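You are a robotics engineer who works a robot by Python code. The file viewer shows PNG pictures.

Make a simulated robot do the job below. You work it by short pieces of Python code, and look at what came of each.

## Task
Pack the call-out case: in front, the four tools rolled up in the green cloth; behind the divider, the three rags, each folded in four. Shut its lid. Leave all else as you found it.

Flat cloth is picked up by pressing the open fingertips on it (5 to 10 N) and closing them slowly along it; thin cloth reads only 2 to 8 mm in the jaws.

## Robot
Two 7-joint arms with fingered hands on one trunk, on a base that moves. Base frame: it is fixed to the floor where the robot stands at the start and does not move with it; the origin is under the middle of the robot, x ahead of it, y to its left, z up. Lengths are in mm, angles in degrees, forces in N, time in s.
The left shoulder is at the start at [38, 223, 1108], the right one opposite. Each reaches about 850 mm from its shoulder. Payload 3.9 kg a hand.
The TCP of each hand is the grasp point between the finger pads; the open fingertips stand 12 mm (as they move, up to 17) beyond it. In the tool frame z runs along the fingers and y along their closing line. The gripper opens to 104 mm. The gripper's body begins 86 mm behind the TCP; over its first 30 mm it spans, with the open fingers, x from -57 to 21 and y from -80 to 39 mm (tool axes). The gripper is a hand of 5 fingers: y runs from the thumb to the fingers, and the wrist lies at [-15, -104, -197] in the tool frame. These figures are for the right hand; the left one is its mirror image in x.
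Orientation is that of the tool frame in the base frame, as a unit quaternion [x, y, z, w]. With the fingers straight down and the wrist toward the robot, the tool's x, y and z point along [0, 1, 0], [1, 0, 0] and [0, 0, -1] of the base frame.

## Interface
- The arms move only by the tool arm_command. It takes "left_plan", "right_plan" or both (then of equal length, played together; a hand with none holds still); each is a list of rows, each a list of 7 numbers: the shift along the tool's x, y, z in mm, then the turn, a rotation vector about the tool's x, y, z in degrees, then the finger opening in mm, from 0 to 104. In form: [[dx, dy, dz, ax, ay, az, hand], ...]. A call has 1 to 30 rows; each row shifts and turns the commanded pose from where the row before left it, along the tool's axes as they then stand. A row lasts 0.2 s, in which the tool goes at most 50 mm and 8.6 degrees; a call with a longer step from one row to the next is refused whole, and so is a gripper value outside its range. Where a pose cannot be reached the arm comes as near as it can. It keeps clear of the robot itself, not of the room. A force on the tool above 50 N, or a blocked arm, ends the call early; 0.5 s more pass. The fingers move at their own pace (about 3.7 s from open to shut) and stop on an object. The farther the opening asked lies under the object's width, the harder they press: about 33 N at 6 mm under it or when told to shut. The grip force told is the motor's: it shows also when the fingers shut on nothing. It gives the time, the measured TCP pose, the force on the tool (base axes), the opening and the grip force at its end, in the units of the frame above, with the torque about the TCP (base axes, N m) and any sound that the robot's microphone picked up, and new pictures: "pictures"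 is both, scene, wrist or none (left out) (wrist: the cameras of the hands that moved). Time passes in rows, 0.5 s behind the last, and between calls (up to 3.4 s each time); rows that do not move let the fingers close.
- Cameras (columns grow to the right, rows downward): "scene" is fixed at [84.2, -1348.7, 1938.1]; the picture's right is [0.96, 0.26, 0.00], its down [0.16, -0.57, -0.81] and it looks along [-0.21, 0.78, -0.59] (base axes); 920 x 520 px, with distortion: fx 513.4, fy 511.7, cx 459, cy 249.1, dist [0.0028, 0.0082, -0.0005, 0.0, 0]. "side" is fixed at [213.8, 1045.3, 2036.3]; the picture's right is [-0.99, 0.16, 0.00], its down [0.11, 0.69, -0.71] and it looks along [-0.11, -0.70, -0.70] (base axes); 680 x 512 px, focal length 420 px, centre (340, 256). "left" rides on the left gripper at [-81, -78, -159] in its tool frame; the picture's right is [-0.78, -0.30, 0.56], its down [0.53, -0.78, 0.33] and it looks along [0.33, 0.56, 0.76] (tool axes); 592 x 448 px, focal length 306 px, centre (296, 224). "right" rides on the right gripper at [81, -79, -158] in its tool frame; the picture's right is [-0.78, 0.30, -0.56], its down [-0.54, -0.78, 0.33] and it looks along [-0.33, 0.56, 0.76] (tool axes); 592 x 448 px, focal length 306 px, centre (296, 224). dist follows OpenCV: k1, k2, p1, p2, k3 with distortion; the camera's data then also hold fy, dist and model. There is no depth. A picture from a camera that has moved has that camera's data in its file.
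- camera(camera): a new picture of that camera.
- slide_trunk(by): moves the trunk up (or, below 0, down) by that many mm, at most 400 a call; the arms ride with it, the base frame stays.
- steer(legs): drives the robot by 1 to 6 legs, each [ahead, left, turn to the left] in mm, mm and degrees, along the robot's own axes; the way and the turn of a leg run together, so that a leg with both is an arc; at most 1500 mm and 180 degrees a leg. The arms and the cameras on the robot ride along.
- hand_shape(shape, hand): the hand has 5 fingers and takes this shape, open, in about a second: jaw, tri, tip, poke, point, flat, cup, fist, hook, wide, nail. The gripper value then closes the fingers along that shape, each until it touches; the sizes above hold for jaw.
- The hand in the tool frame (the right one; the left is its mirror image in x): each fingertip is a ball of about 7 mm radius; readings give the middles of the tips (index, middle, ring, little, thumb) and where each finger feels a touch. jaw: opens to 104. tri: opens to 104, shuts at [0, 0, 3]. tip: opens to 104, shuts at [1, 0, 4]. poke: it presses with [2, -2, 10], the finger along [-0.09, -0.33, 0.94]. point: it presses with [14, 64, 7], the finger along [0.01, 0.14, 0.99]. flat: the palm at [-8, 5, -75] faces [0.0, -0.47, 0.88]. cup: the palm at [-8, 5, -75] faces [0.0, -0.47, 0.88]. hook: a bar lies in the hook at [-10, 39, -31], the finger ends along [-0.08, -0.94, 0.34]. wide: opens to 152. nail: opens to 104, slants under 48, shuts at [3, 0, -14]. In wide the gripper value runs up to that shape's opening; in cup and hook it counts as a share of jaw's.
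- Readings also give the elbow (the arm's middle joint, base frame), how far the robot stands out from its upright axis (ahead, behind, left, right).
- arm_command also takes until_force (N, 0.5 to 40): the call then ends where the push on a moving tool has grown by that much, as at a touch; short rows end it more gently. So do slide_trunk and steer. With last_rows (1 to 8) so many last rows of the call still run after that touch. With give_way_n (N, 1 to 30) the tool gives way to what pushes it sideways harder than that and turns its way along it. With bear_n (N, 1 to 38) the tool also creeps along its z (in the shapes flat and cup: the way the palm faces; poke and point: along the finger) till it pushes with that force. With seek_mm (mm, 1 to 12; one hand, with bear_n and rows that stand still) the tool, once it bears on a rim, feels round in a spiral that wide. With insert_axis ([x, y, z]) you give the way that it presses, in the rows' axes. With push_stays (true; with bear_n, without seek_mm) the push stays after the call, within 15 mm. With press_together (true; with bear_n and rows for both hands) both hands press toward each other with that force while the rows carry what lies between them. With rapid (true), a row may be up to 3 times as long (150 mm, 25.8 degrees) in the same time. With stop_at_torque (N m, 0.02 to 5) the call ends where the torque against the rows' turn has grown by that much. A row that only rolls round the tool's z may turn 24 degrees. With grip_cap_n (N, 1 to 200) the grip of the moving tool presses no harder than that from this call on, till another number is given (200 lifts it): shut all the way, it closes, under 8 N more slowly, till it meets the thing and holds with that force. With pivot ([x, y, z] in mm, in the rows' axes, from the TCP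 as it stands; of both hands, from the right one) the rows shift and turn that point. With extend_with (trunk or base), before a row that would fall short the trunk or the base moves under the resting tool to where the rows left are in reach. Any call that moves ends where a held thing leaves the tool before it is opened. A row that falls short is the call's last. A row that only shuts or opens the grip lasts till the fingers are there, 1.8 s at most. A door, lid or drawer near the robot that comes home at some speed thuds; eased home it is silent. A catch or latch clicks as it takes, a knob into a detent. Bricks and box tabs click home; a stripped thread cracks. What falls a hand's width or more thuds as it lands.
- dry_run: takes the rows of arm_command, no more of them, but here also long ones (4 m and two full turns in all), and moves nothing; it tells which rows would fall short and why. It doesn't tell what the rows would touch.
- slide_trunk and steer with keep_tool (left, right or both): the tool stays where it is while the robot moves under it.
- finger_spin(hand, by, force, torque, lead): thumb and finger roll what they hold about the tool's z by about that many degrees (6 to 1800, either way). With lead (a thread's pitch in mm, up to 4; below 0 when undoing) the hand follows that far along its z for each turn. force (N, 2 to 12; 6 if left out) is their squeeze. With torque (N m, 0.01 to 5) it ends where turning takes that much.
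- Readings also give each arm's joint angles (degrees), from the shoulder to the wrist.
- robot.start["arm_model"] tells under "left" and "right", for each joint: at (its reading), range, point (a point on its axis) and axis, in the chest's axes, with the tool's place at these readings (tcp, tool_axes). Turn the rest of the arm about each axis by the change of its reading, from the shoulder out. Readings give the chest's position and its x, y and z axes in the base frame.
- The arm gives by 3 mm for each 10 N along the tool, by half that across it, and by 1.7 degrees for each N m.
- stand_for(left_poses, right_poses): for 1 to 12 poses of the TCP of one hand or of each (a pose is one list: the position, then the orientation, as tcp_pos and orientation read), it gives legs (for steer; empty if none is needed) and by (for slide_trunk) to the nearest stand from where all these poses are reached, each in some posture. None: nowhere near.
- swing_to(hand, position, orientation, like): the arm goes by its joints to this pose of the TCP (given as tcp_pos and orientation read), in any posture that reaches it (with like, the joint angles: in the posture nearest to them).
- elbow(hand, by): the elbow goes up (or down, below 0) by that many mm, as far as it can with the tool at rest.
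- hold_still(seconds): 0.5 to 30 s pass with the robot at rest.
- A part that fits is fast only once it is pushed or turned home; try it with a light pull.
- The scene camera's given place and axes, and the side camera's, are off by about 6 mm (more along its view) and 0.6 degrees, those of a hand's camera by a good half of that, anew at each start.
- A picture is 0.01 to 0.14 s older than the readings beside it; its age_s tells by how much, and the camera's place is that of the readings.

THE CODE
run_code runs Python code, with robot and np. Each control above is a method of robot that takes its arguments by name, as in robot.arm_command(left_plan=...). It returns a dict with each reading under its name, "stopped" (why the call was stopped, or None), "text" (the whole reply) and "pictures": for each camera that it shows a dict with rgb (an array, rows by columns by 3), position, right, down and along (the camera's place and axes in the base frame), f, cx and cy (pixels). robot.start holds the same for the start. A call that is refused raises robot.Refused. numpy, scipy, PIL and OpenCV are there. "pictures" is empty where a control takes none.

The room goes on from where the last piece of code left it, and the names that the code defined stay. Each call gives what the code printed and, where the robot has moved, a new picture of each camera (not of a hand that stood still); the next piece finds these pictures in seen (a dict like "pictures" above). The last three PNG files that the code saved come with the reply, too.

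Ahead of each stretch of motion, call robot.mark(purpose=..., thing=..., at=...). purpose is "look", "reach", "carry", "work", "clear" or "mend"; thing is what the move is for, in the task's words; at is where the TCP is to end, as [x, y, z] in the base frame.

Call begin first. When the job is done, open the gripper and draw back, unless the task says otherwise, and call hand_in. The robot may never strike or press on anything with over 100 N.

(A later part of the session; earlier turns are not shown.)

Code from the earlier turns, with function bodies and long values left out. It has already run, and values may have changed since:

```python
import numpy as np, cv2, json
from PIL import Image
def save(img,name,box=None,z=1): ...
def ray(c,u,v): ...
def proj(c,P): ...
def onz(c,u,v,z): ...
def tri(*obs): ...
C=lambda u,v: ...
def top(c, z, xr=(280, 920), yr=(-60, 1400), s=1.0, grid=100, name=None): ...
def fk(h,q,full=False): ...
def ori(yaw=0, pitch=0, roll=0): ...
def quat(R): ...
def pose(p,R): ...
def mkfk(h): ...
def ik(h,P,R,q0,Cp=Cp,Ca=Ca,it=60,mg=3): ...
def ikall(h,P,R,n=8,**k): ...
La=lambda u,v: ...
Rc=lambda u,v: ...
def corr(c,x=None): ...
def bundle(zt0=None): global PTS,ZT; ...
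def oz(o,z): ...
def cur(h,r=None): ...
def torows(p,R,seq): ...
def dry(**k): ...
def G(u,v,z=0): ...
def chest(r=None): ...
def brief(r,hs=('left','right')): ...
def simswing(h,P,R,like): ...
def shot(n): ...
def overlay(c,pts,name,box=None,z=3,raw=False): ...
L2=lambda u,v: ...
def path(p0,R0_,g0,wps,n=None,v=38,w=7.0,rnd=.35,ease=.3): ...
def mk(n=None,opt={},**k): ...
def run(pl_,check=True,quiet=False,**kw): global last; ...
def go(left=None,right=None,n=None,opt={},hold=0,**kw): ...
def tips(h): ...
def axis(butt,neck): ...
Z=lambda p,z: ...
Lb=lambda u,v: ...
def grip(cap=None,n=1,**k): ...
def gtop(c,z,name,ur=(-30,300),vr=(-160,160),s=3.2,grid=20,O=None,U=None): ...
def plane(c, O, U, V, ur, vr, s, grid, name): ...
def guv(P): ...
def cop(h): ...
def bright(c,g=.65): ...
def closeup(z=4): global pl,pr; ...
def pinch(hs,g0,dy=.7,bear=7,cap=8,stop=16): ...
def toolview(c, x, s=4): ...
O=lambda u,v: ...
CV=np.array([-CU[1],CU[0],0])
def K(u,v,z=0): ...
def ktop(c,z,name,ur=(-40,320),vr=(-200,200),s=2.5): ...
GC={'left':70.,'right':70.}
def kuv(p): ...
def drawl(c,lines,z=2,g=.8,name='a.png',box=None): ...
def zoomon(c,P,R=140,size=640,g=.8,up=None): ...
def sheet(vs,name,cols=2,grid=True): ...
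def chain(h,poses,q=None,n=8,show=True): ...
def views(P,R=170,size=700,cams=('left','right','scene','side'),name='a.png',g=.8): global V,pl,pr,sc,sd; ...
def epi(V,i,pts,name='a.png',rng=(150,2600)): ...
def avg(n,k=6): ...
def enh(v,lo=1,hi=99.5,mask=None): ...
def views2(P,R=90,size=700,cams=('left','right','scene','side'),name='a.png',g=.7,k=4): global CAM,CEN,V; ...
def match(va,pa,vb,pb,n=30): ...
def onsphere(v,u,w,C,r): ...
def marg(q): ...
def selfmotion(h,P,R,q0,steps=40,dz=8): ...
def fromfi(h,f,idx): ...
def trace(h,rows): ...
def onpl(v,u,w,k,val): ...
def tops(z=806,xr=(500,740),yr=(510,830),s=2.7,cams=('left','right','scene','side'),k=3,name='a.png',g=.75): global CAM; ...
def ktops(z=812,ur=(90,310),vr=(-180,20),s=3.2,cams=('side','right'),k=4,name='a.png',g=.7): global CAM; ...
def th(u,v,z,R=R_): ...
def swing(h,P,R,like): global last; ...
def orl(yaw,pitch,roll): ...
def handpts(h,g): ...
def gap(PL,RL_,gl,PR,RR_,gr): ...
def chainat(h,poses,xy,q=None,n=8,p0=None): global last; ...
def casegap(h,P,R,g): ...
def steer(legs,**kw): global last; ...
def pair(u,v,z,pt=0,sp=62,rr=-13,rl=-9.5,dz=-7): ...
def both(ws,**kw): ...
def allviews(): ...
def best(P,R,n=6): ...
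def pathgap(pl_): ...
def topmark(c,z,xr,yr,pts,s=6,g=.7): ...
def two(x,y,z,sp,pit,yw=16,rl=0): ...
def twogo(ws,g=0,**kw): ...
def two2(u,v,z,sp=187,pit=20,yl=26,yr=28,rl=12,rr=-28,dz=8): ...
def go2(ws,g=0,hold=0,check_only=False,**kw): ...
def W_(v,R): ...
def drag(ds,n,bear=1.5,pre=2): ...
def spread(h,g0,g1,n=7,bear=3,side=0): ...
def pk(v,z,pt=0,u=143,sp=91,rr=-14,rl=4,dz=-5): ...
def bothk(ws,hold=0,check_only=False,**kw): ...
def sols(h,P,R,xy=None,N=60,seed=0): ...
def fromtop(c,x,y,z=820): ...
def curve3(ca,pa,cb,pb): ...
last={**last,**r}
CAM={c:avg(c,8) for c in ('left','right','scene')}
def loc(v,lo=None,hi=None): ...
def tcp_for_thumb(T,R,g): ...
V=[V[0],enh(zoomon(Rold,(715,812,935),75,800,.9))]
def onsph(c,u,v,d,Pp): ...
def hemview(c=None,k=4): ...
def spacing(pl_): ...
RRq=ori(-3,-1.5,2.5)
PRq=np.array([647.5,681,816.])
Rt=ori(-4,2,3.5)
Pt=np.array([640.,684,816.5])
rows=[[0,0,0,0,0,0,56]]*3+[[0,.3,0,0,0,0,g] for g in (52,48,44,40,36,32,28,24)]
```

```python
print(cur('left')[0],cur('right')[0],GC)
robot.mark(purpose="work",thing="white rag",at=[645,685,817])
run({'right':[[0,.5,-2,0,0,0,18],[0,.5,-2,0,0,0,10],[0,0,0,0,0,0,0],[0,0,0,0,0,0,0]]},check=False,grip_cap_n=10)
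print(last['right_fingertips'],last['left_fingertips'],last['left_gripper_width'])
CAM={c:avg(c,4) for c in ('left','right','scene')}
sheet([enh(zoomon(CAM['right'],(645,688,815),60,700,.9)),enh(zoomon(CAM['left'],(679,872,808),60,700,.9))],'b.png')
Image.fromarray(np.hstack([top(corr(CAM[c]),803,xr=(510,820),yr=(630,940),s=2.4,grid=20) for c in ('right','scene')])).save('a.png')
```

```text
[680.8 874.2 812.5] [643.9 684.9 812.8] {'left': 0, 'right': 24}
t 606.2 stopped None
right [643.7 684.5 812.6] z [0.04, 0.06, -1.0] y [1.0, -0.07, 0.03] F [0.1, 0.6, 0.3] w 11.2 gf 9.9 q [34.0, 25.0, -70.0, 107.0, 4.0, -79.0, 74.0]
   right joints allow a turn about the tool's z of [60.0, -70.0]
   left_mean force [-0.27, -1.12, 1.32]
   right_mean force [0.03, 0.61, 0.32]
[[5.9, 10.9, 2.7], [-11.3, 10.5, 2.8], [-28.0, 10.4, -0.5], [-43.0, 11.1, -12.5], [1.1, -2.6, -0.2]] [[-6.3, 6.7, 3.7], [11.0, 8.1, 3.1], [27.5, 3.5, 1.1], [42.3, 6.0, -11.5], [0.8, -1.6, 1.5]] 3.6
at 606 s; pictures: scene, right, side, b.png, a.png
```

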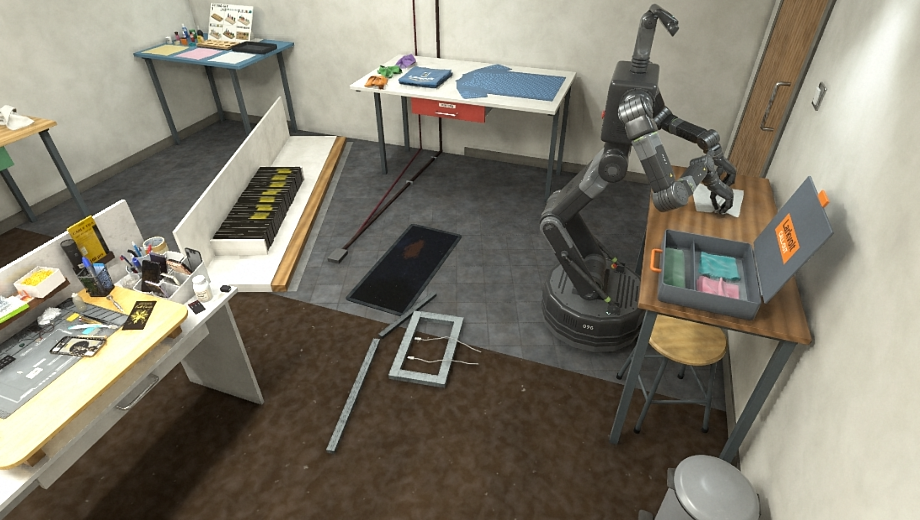

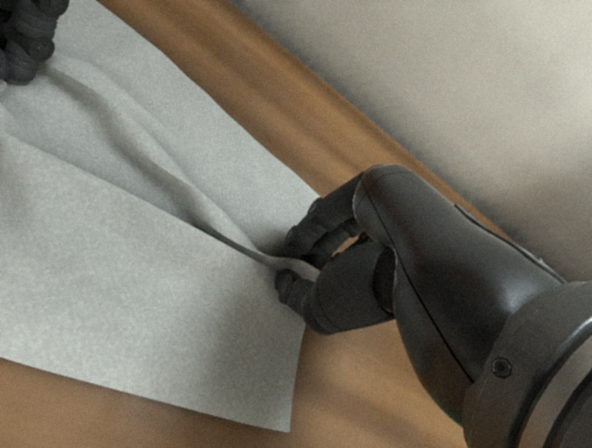

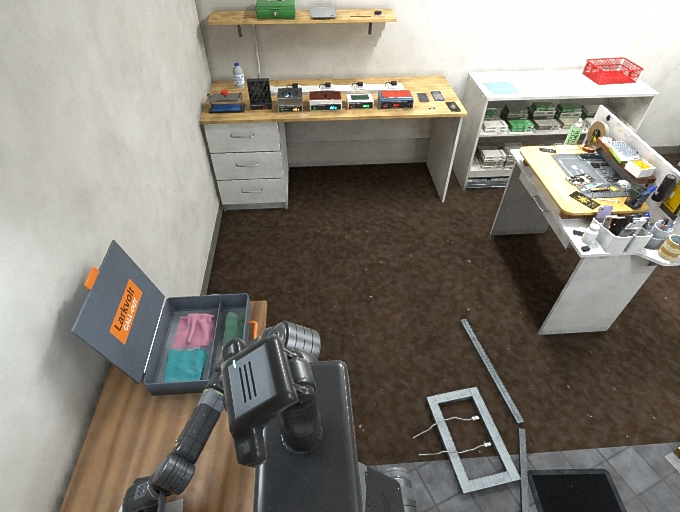

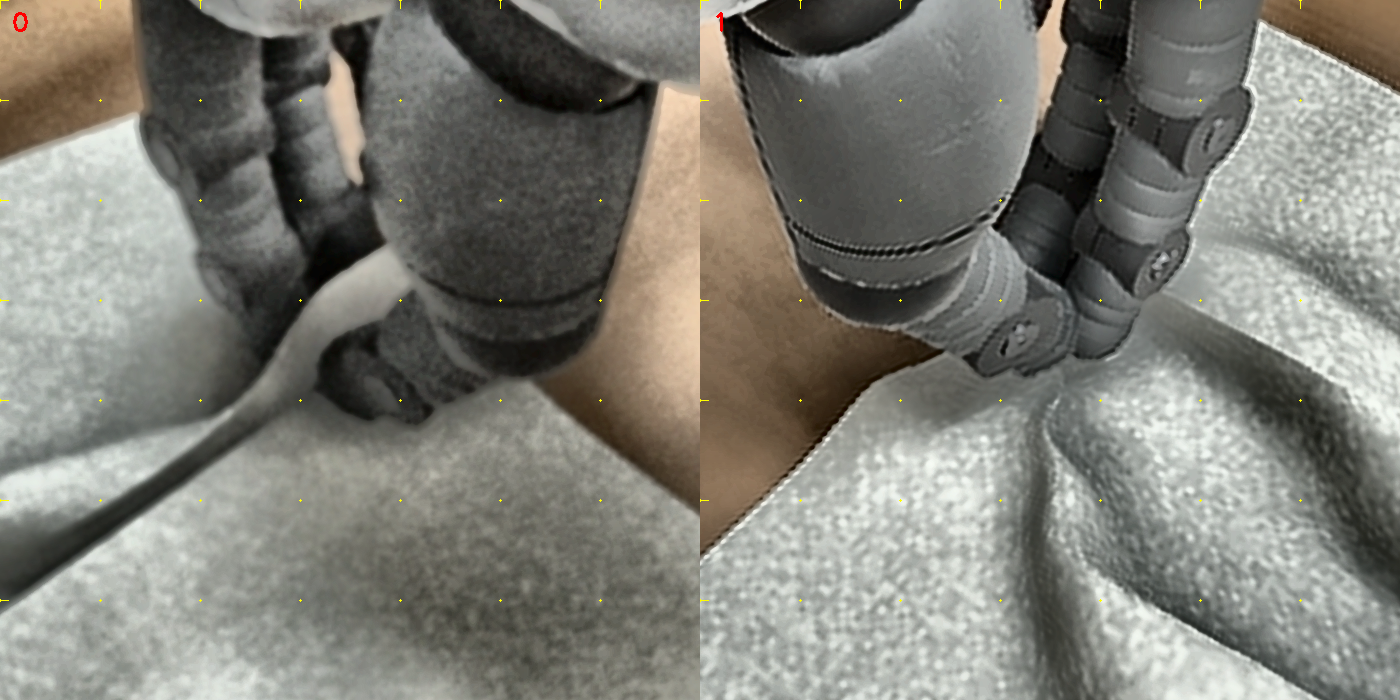

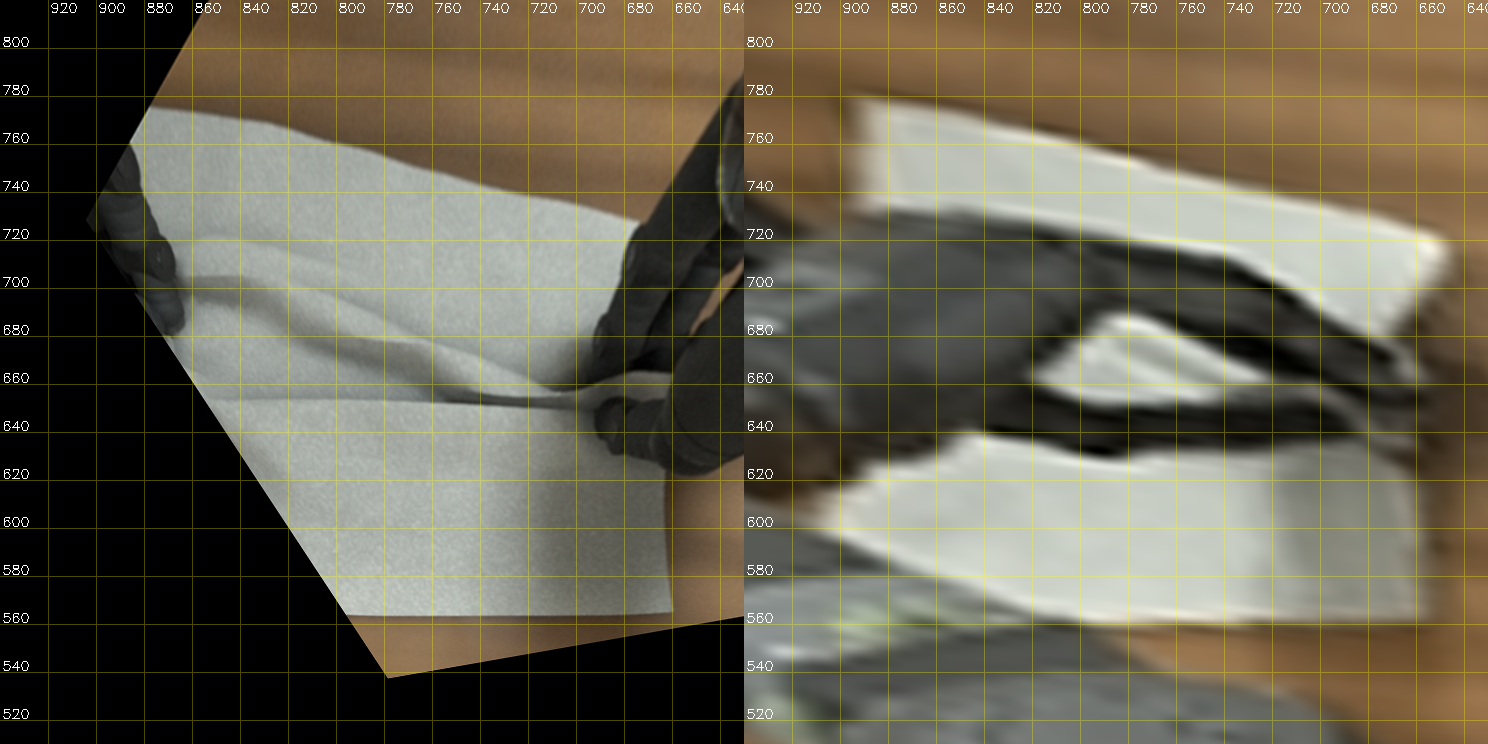

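```python
def two3(x,z,pt,sp=196,dz=14,y=778,yl=-8,yr=-2,rl=-4,rr=4):
    c=np.array([x,y-(x-660)*.078,z]);return (c+CV*sp/2+[0,0,dz],ori(yl,pt,rl),0),(c-CV*sp/2,ori(yr,pt,rr),0)
def go3(ws,hold=0,check_only=False,pre=None,**kw):
    L_=[];R2_=[]
    for w in ws:
        a,b=two3(*w[:3],**(w[4] if len(w)>4 else {}));L_.append(a+(w[3],));R2_.append(b+(w[3],))
    if pre:L_=[pre[0]]+L_;R2_=[pre[1]]+R2_
    pl_=mk(None,{},left=L_,right=R2_);print('gap',pathgap(pl_),spacing(pl_))
    if check_only:
        chain('left',[x[:2] for x in L_]);chain('right',[x[:2] for x in R2_]);return
    for k in pl_:pl_[k]+=[[0]*6+[0]]*hold
    return run(pl_,**kw)
pl,Rl=cur('left');pr,Rr=cur('right')
pre=((pl+[-3,0,36],Rl,0,3),(pr+[4,0,26],Rr,0,3))
ws=[(668,900,2,3),(770,935,4,4)]
go3(ws+[(790,890,5,2),(700,872,12,3),(650,826,28,3)],pre=pre,check_only=True)
robot.mark(purpose="work",thing="white rag",at=two3(770,935,4)[1][0].tolist())
go3(ws,pre=pre,hold=3)
views2((770,770,885),R=150,size=600,cams=('left','right','scene'),name='a.png',k=4,g=1.)
```

```text
gap (2, 20, (np.float64(17.2), [-81.0, -79.0, -158.0], [81.0, -79.0, -158.0])) [193, 193, 193, 193, 194, 195, 196, 196, 196, 196, 196, 196, 196, 196, 196, 196, 196, 196, 196, 196]
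left [678. 874. 848.] q [25.0, 39.0, -47.0, 114.0, 20.0, -71.0, 50.0] err 0.0 elbow [ 396. 1160. 1011.] wrist [ 578.  919. 1043.]
left [676. 875. 914.] q [29.0, 41.0, -44.0, 122.0, 23.0, -80.0, 52.0] err 0.1 elbow [ 412. 1165. 1025.] wrist [ 569.  919. 1106.]
left [778. 867. 949.] q [42.0, 33.0, -43.0, 104.0, 29.0, -77.0, 43.0] err 0.3 elbow [ 471. 1126. 1044.] wrist [ 665.  912. 1137.]
left [798. 866. 904.] q [40.0, 31.0, -45.0, 96.0, 25.0, -68.0, 41.0] err 0.1 elbow [ 466. 1116. 1031.] wrist [ 682.  911. 1090.]
left [708. 873. 886.] q [23.0, 40.0, -45.0, 117.0, 10.0, -66.0, 53.0] err 0.0 elbow [ 391. 1161. 1009.] wrist [ 570.  921. 1056.]
left [658. 876. 840.] q [1.0, 40.0, -42.0, 119.0, -27.0, -47.0, 69.0] err 0.0 elbow [ 292. 1168.  983.] wrist [479. 931. 964.]
right [648. 684. 839.] q [36.0, 25.0, -69.0, 109.0, 7.0, -82.0, 73.0] err 0.0 elbow [ 407.  392. 1003.] wrist [ 535.  665. 1031.]
right [660. 680. 900.] q [42.0, 26.0, -65.0, 115.0, 15.0, -88.0, 68.0] err 0.1 elbow [ 429.  385. 1024.] wrist [ 548.  655. 1092.]
right [762. 672. 935.] q [52.0, 21.0, -61.0, 97.0, 22.0, -80.0, 60.0] err 0.3 elbow [ 472.  406. 1057.] wrist [ 643.  647. 1123.]
right [782. 670. 890.] q [49.0, 20.0, -63.0, 89.0, 18.0, -71.0, 59.0] err 0.1 elbow [ 467.  415. 1045.] wrist [ 660.  646. 1076.]
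right [692. 677. 872.] q [38.0, 26.0, -67.0, 109.0, 1.0, -76.0, 71.0] err 0.0 elbow [ 412.  385. 1010.] wrist [ 549.  653. 1042.]
right [642. 681. 826.] q [25.0, 29.0, -76.0, 110.0, -34.0, -70.0, 86.0] err 0.0 elbow [347. 378. 976.] wrist [457. 659. 950.]
gap (2, 11, (np.float64(17.2), [-81.0, -79.0, -158.0], [81.0, -79.0, -158.0])) [193, 193, 193, 193, 194, 196, 196, 196, 196, 196, 196]
t 609.9 stopped None
left [778.  867.1 948.1] z [0.06, -0.08, -1.0] y [0.99, -0.14, 0.07] F [-0.2, -0.9, -0.2] w 3.6 gf 10.1 q [42.0, 33.0, -43.0, 104.0, 28.0, -77.0, 43.0]
right [762.  671.6 934.7] z [0.07, 0.07, -1.0] y [1.0, -0.03, 0.06] F [0.1, 0.2, -0.4] w 7.6 gf 10.0 q [51.0, 21.0, -60.0, 98.0, 22.0, -80.0, 59.0]
   right joints allow a turn about the tool's z of [60.0, -150.0]
   left_mean force [-0.05, -0.82, -0.17]
   right_mean force [-0.05, 0.5, -0.5]
   left joints allow a turn about the tool's z of [190.0, -60.0]
at 611 s; pictures: scene, right, left, side, a.png
```

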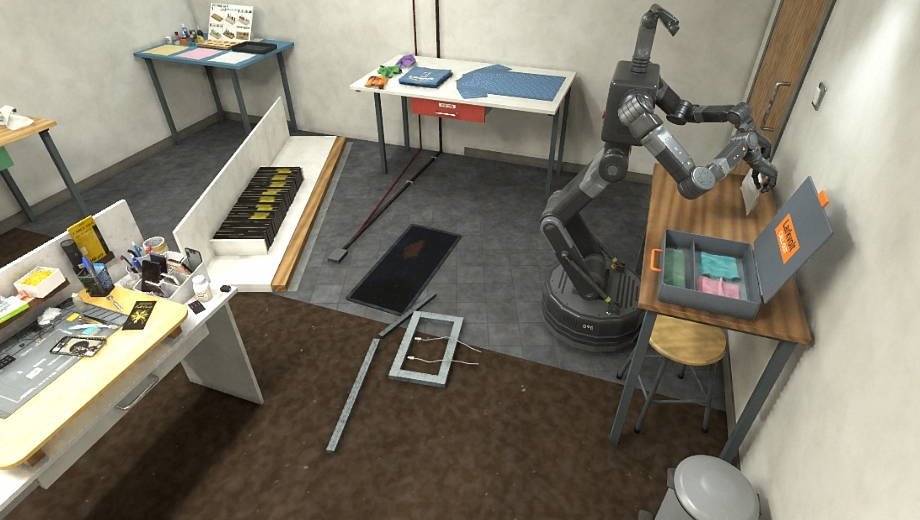

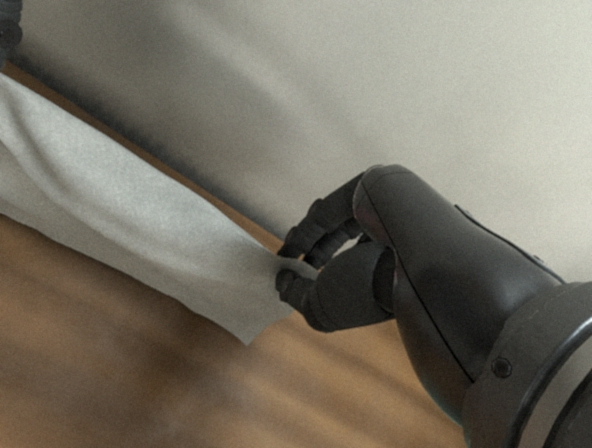

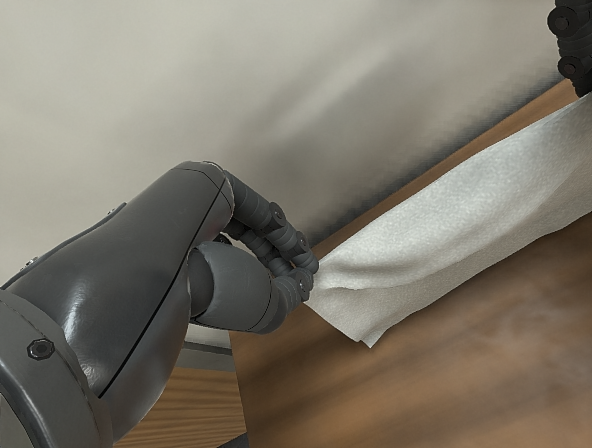

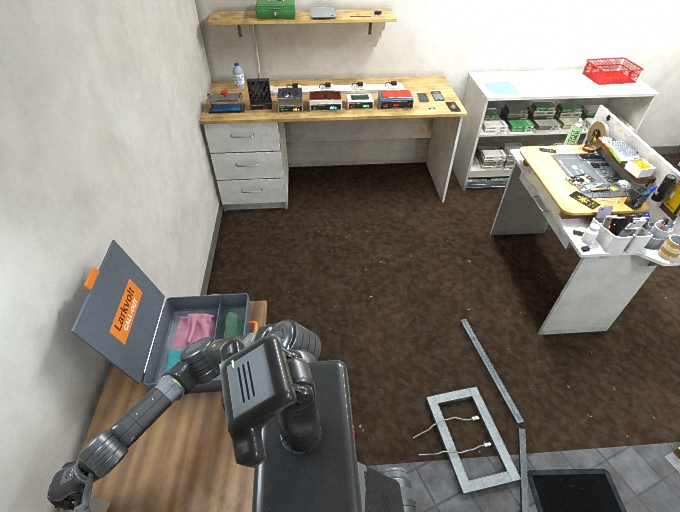

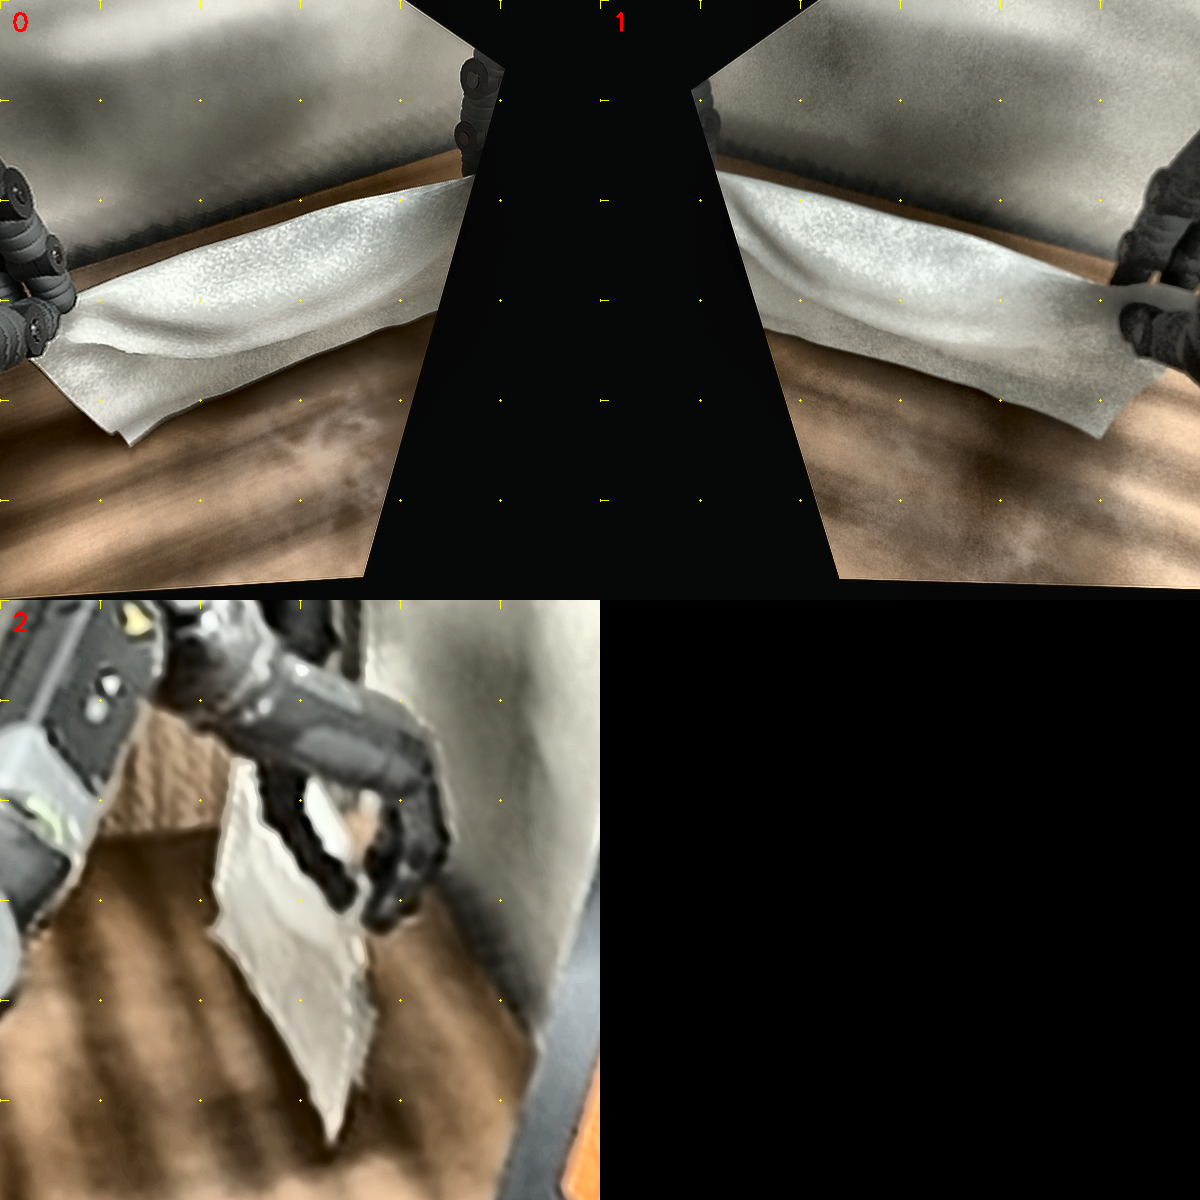

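```python
print('L near',tri((V[0],132,445),(V[2],210,335)));print('R near',tri((V[1],501,438),(V[2],333,545)))
o,d=ray(V[2],365,483)
for y in (645,655,665):print(np.round(o+d*(y-o[1])/d[1]))
sheet([enh(zoomon(avg('scene',10),(765,700,880),110,700,1.)),enh(zoomon(avg('side',6),(765,700,880),110,700,1.))],'a.png')
```

```text
L near (array([757.2, 884.1, 815.2]), [0.0, 0.0])
R near (array([744.3, 642.3, 815.1]), [1.1, 1.1])
[762. 645. 845.]
[766. 655. 839.]
[769. 665. 834.]
at 611 s; pictures: a.png
```

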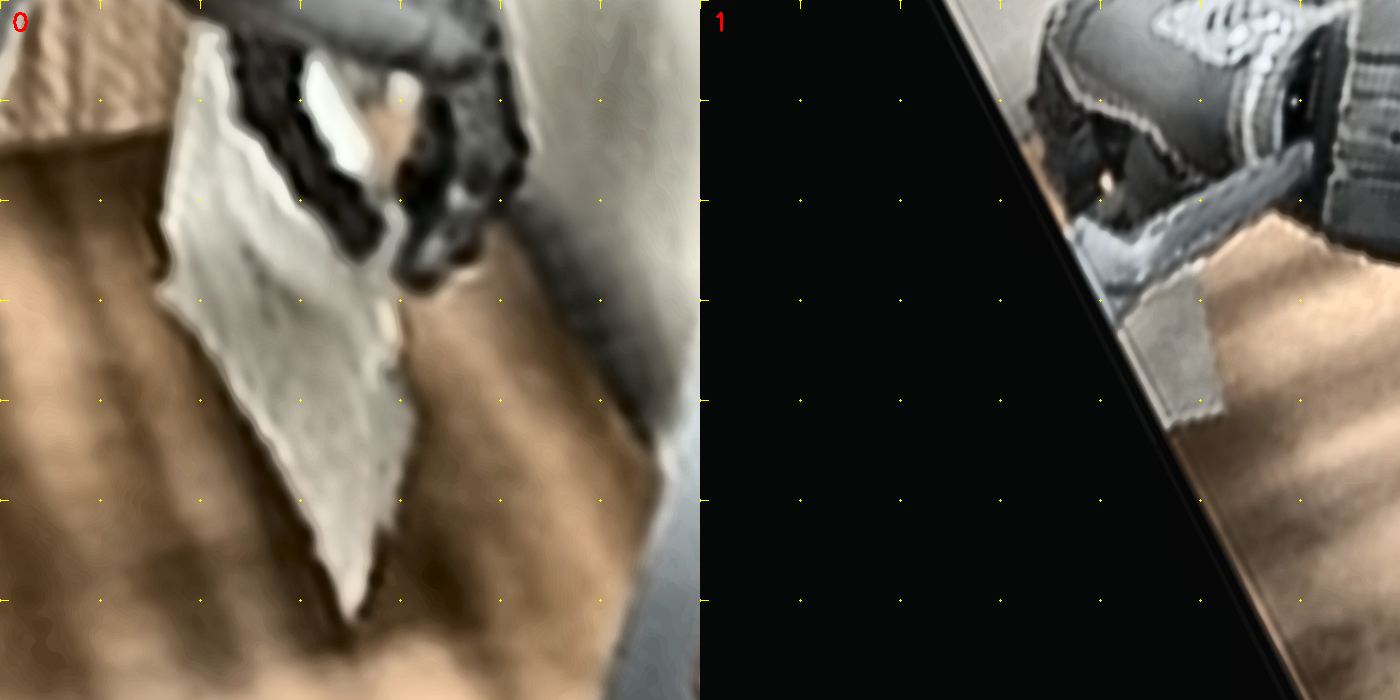

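```python
robot.mark(purpose="work",thing="white rag",at=two3(670,826,25)[1][0].tolist())
o=dict(sp=199,dz=13)
go3([(800,925,4,2,o),(785,906,5,2,o),(700,901,6,4,o),(702,899,6,1,o),(742,900,6,3,o)],hold=3)
CAM={c:avg(c,k) for c,k in (('scene',10),('right',4),('left',4))}
V=[enh(zoomon(CAM['scene'],(745,680,850),90,700,1.)),enh(zoomon(CAM['right'],(745,680,830),90,700,1.)),enh(zoomon(CAM['left'],(760,860,830),90,700,1.)),enh(zoomon(CAM['scene'],(755,780,850),150,700,1.))];sheet(V,'a.png')
```

```text
gap (0, 13, (np.float64(24.5), [-81.0, -79.0, -158.0], [81.0, -79.0, -158.0])) [198, 199, 199, 199, 199, 199, 199, 199, 199, 199, 199, 199, 199]
t 613.8 stopped None
left [750.  870.5 913.1] z [0.09, -0.09, -0.99] y [0.98, -0.14, 0.1] F [-0.2, -0.4, -0.2] w 3.6 gf 10.1 q [34.0, 36.0, -44.0, 109.0, 23.0, -73.0, 46.0]
right [734.4 672.4 900.4] z [0.11, 0.07, -0.99] y [0.99, -0.04, 0.11] F [0.0, 0.8, -0.2] w 7.6 gf 9.3 q [46.0, 24.0, -63.0, 102.0, 15.0, -78.0, 64.0]
   right joints allow a turn about the tool's z of [70.0, -210.0]
   left_mean force [-0.09, -0.7, -0.23]
   right_mean force [0.17, 0.51, -0.38]
   left joints allow a turn about the tool's z of [210.0, -80.0]
at 614 s; pictures: scene, right, left, side, a.png
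```

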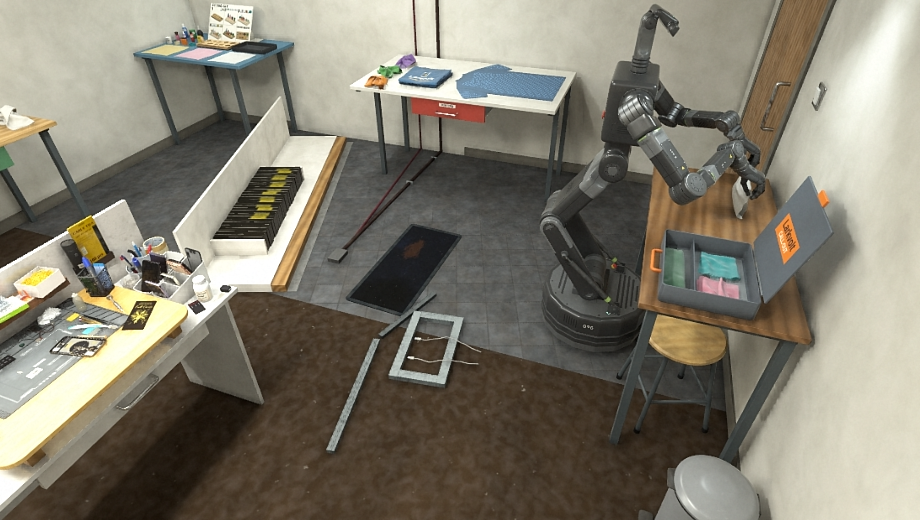

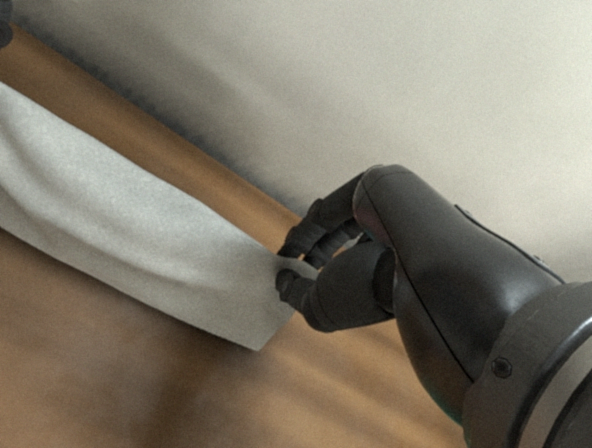

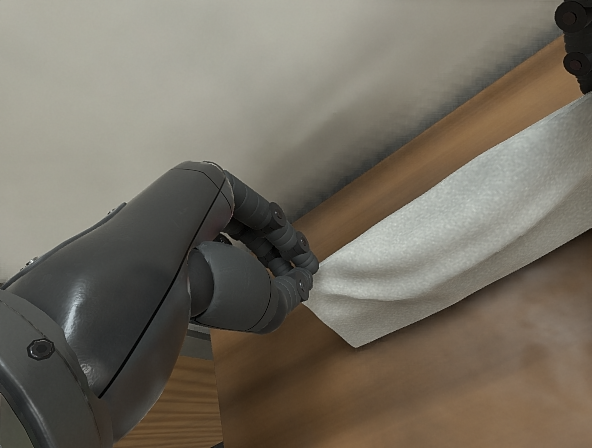

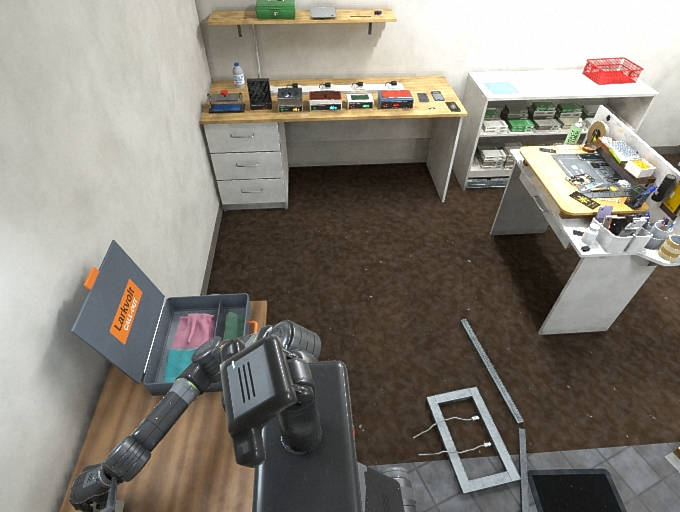

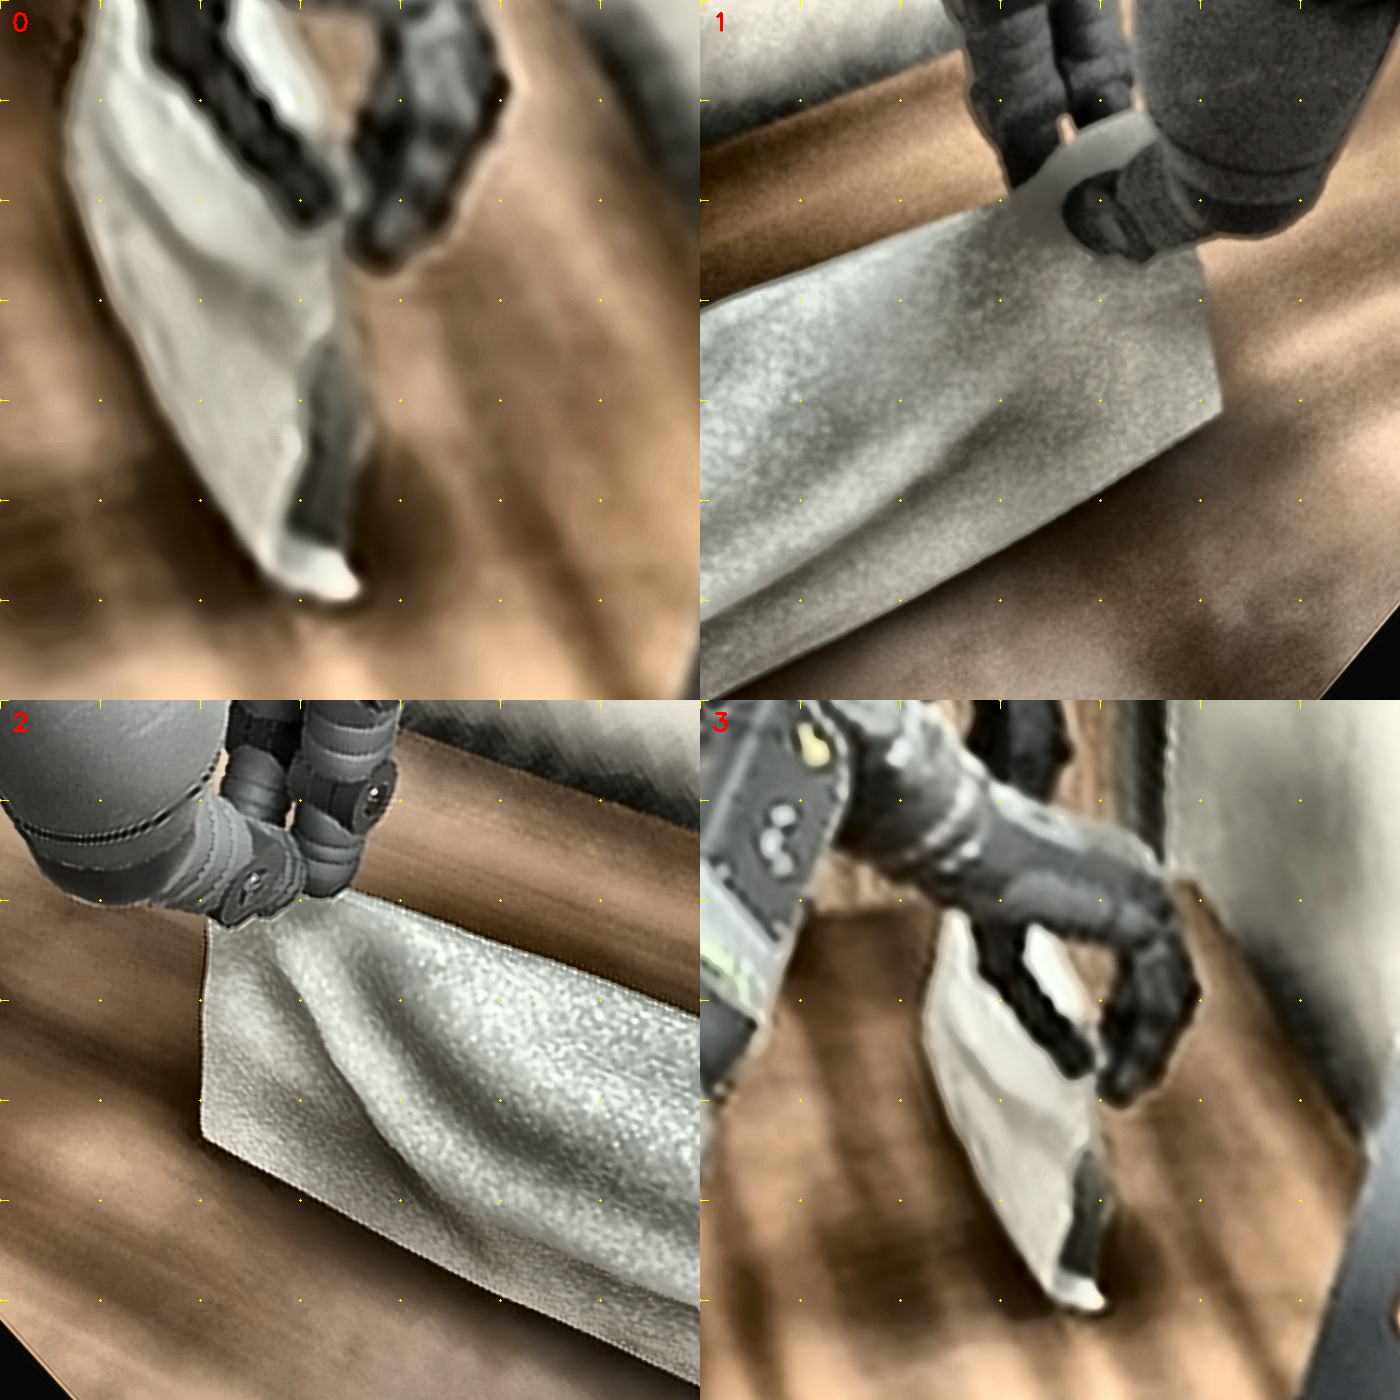

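```python
o=dict(sp=199,dz=13)
ws=[(744,893,6,1,o),(728,888,8,2,o),(703,875,13,2,dict(sp=199,dz=11)),(682,852,20,2,dict(sp=199,dz=7)),(668,824,26,3,dict(sp=199,dz=0))]
go3(ws,hold=2)
print(last['right_elbow'],last['left_elbow'])
tops(z=805,xr=(580,820),yr=(620,930),s=2.4,cams=('left','right','scene','side'),name='a.png',g=1.1)
sheet([enh(zoomon(avg('scene',8),(700,680,815),90,700,1.)),enh(zoomon(CAM['scene'],(710,780,815),150,700,1.))],'b.png')
```

```text
gap (0, 11, (np.float64(27.0), [-81.0, -79.0, -158.0], [81.0, -79.0, -158.0])) [199, 199, 199, 199, 199, 199, 199, 199, 199, 199, 199]
t 617.6 stopped None
left [676.3 876.3 824.3] z [0.42, -0.13, -0.9] y [0.89, -0.12, 0.44] F [-0.3, -0.9, 0.0] w 3.6 gf 10.1 q [4.0, 38.0, -43.0, 114.0, -23.0, -46.0, 67.0]
right [660.6 678.2 823.4] z [0.44, 0.06, -0.9] y [0.9, -0.03, 0.44] F [-0.1, 0.4, -0.1] w 6.4 gf 10.4 q [26.0, 28.0, -74.0, 108.0, -28.0, -68.0, 84.0]
   right joints allow a turn about the tool's z of [90.0, -110.0]
   left_mean force [-0.31, -0.94, -0.11]
   right_mean force [-0.08, 0.52, -0.1]
   left joints allow a turn about the tool's z of [320.0, -90.0]
[357.0, 379.0, 980.0] [307.0, 1160.0, 979.0]
at 618 s; pictures: scene, right, left, side, a.png, b.png
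```

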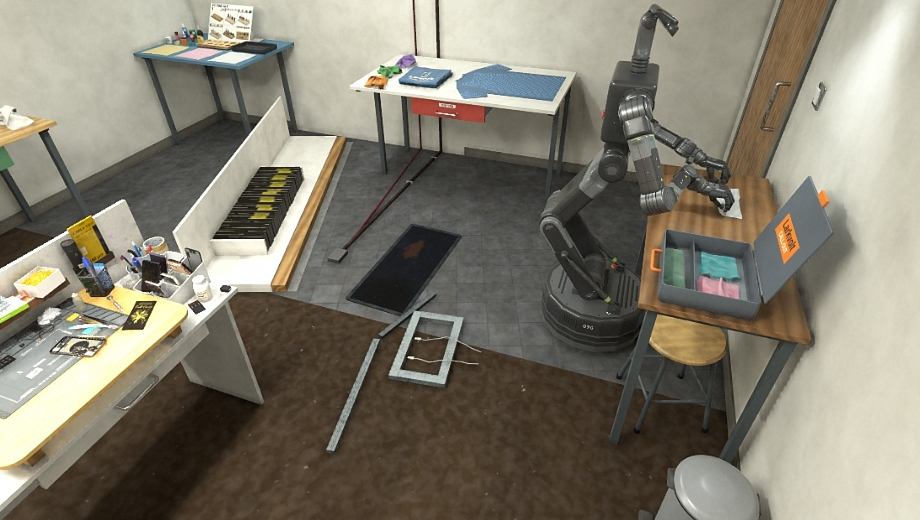

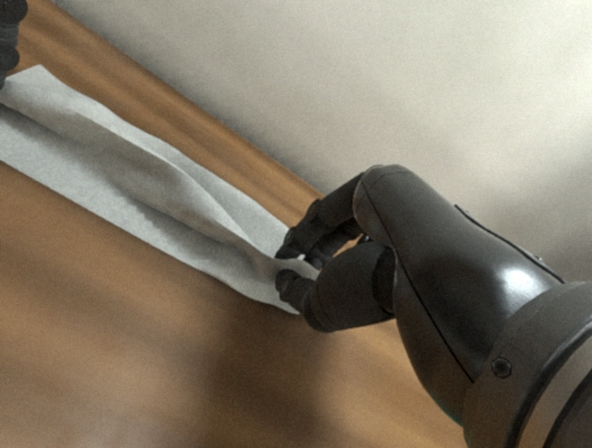

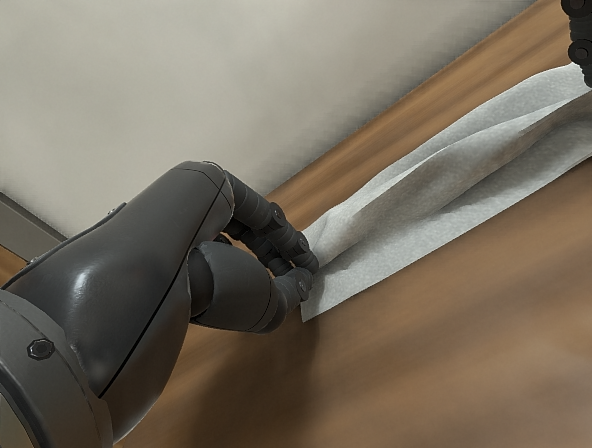

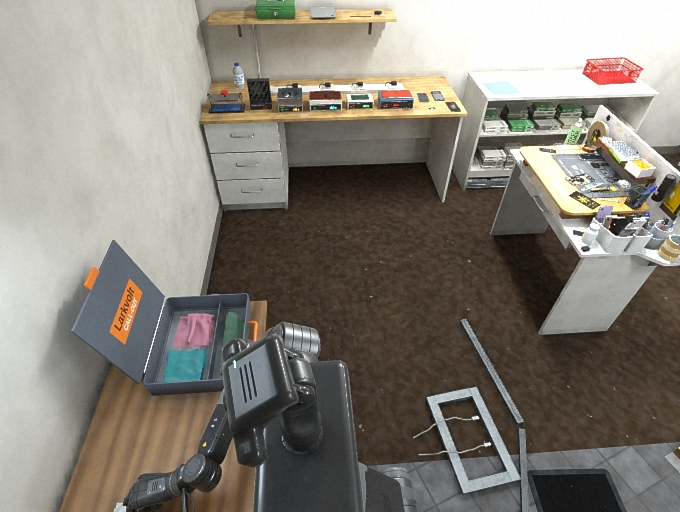

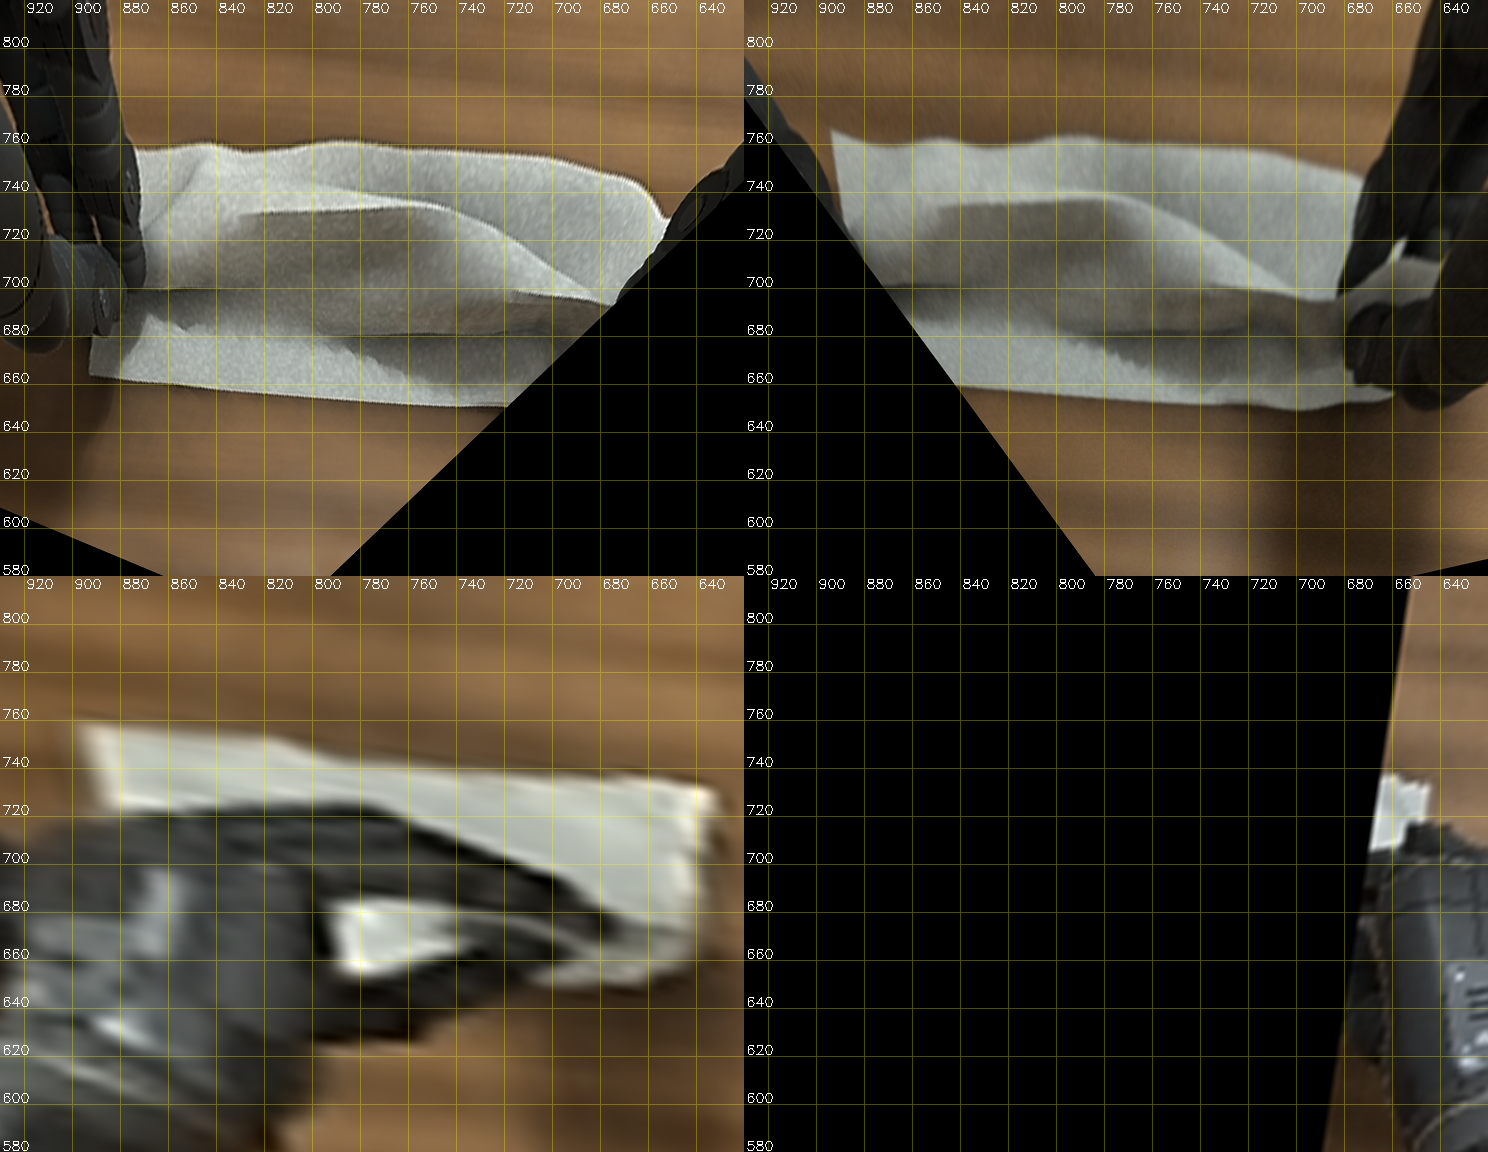

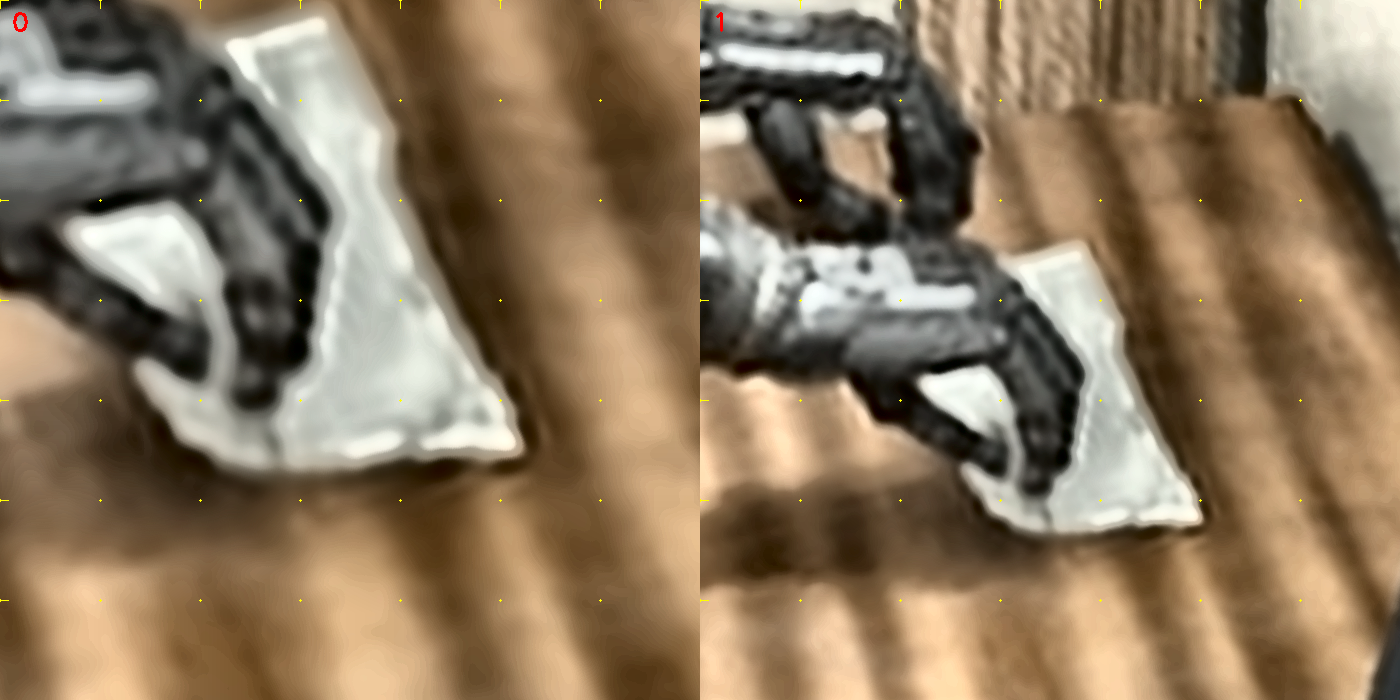

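```python
CAM={c:avg(c,k) for c,k in (('scene',14),('right',8),('left',6),('side',10))}
V=[enh(zoomon(CAM['scene'],(715,660,808),50,600,1.2)),enh(zoomon(CAM['side'],(725,660,805),50,600,1.2)),enh(zoomon(CAM['left'],(725,700,812),60,600,1.2)),enh(zoomon(CAM['right'],(735,850,812),70,600,1.2)),enh(zoomon(CAM['scene'],(740,850,808),70,600,1.2)),enh(zoomon(CAM['left'],(720,790,812),90,600,1.2))];sheet(V,'a.png')
```

```text
at 618 s; pictures: a.png
```

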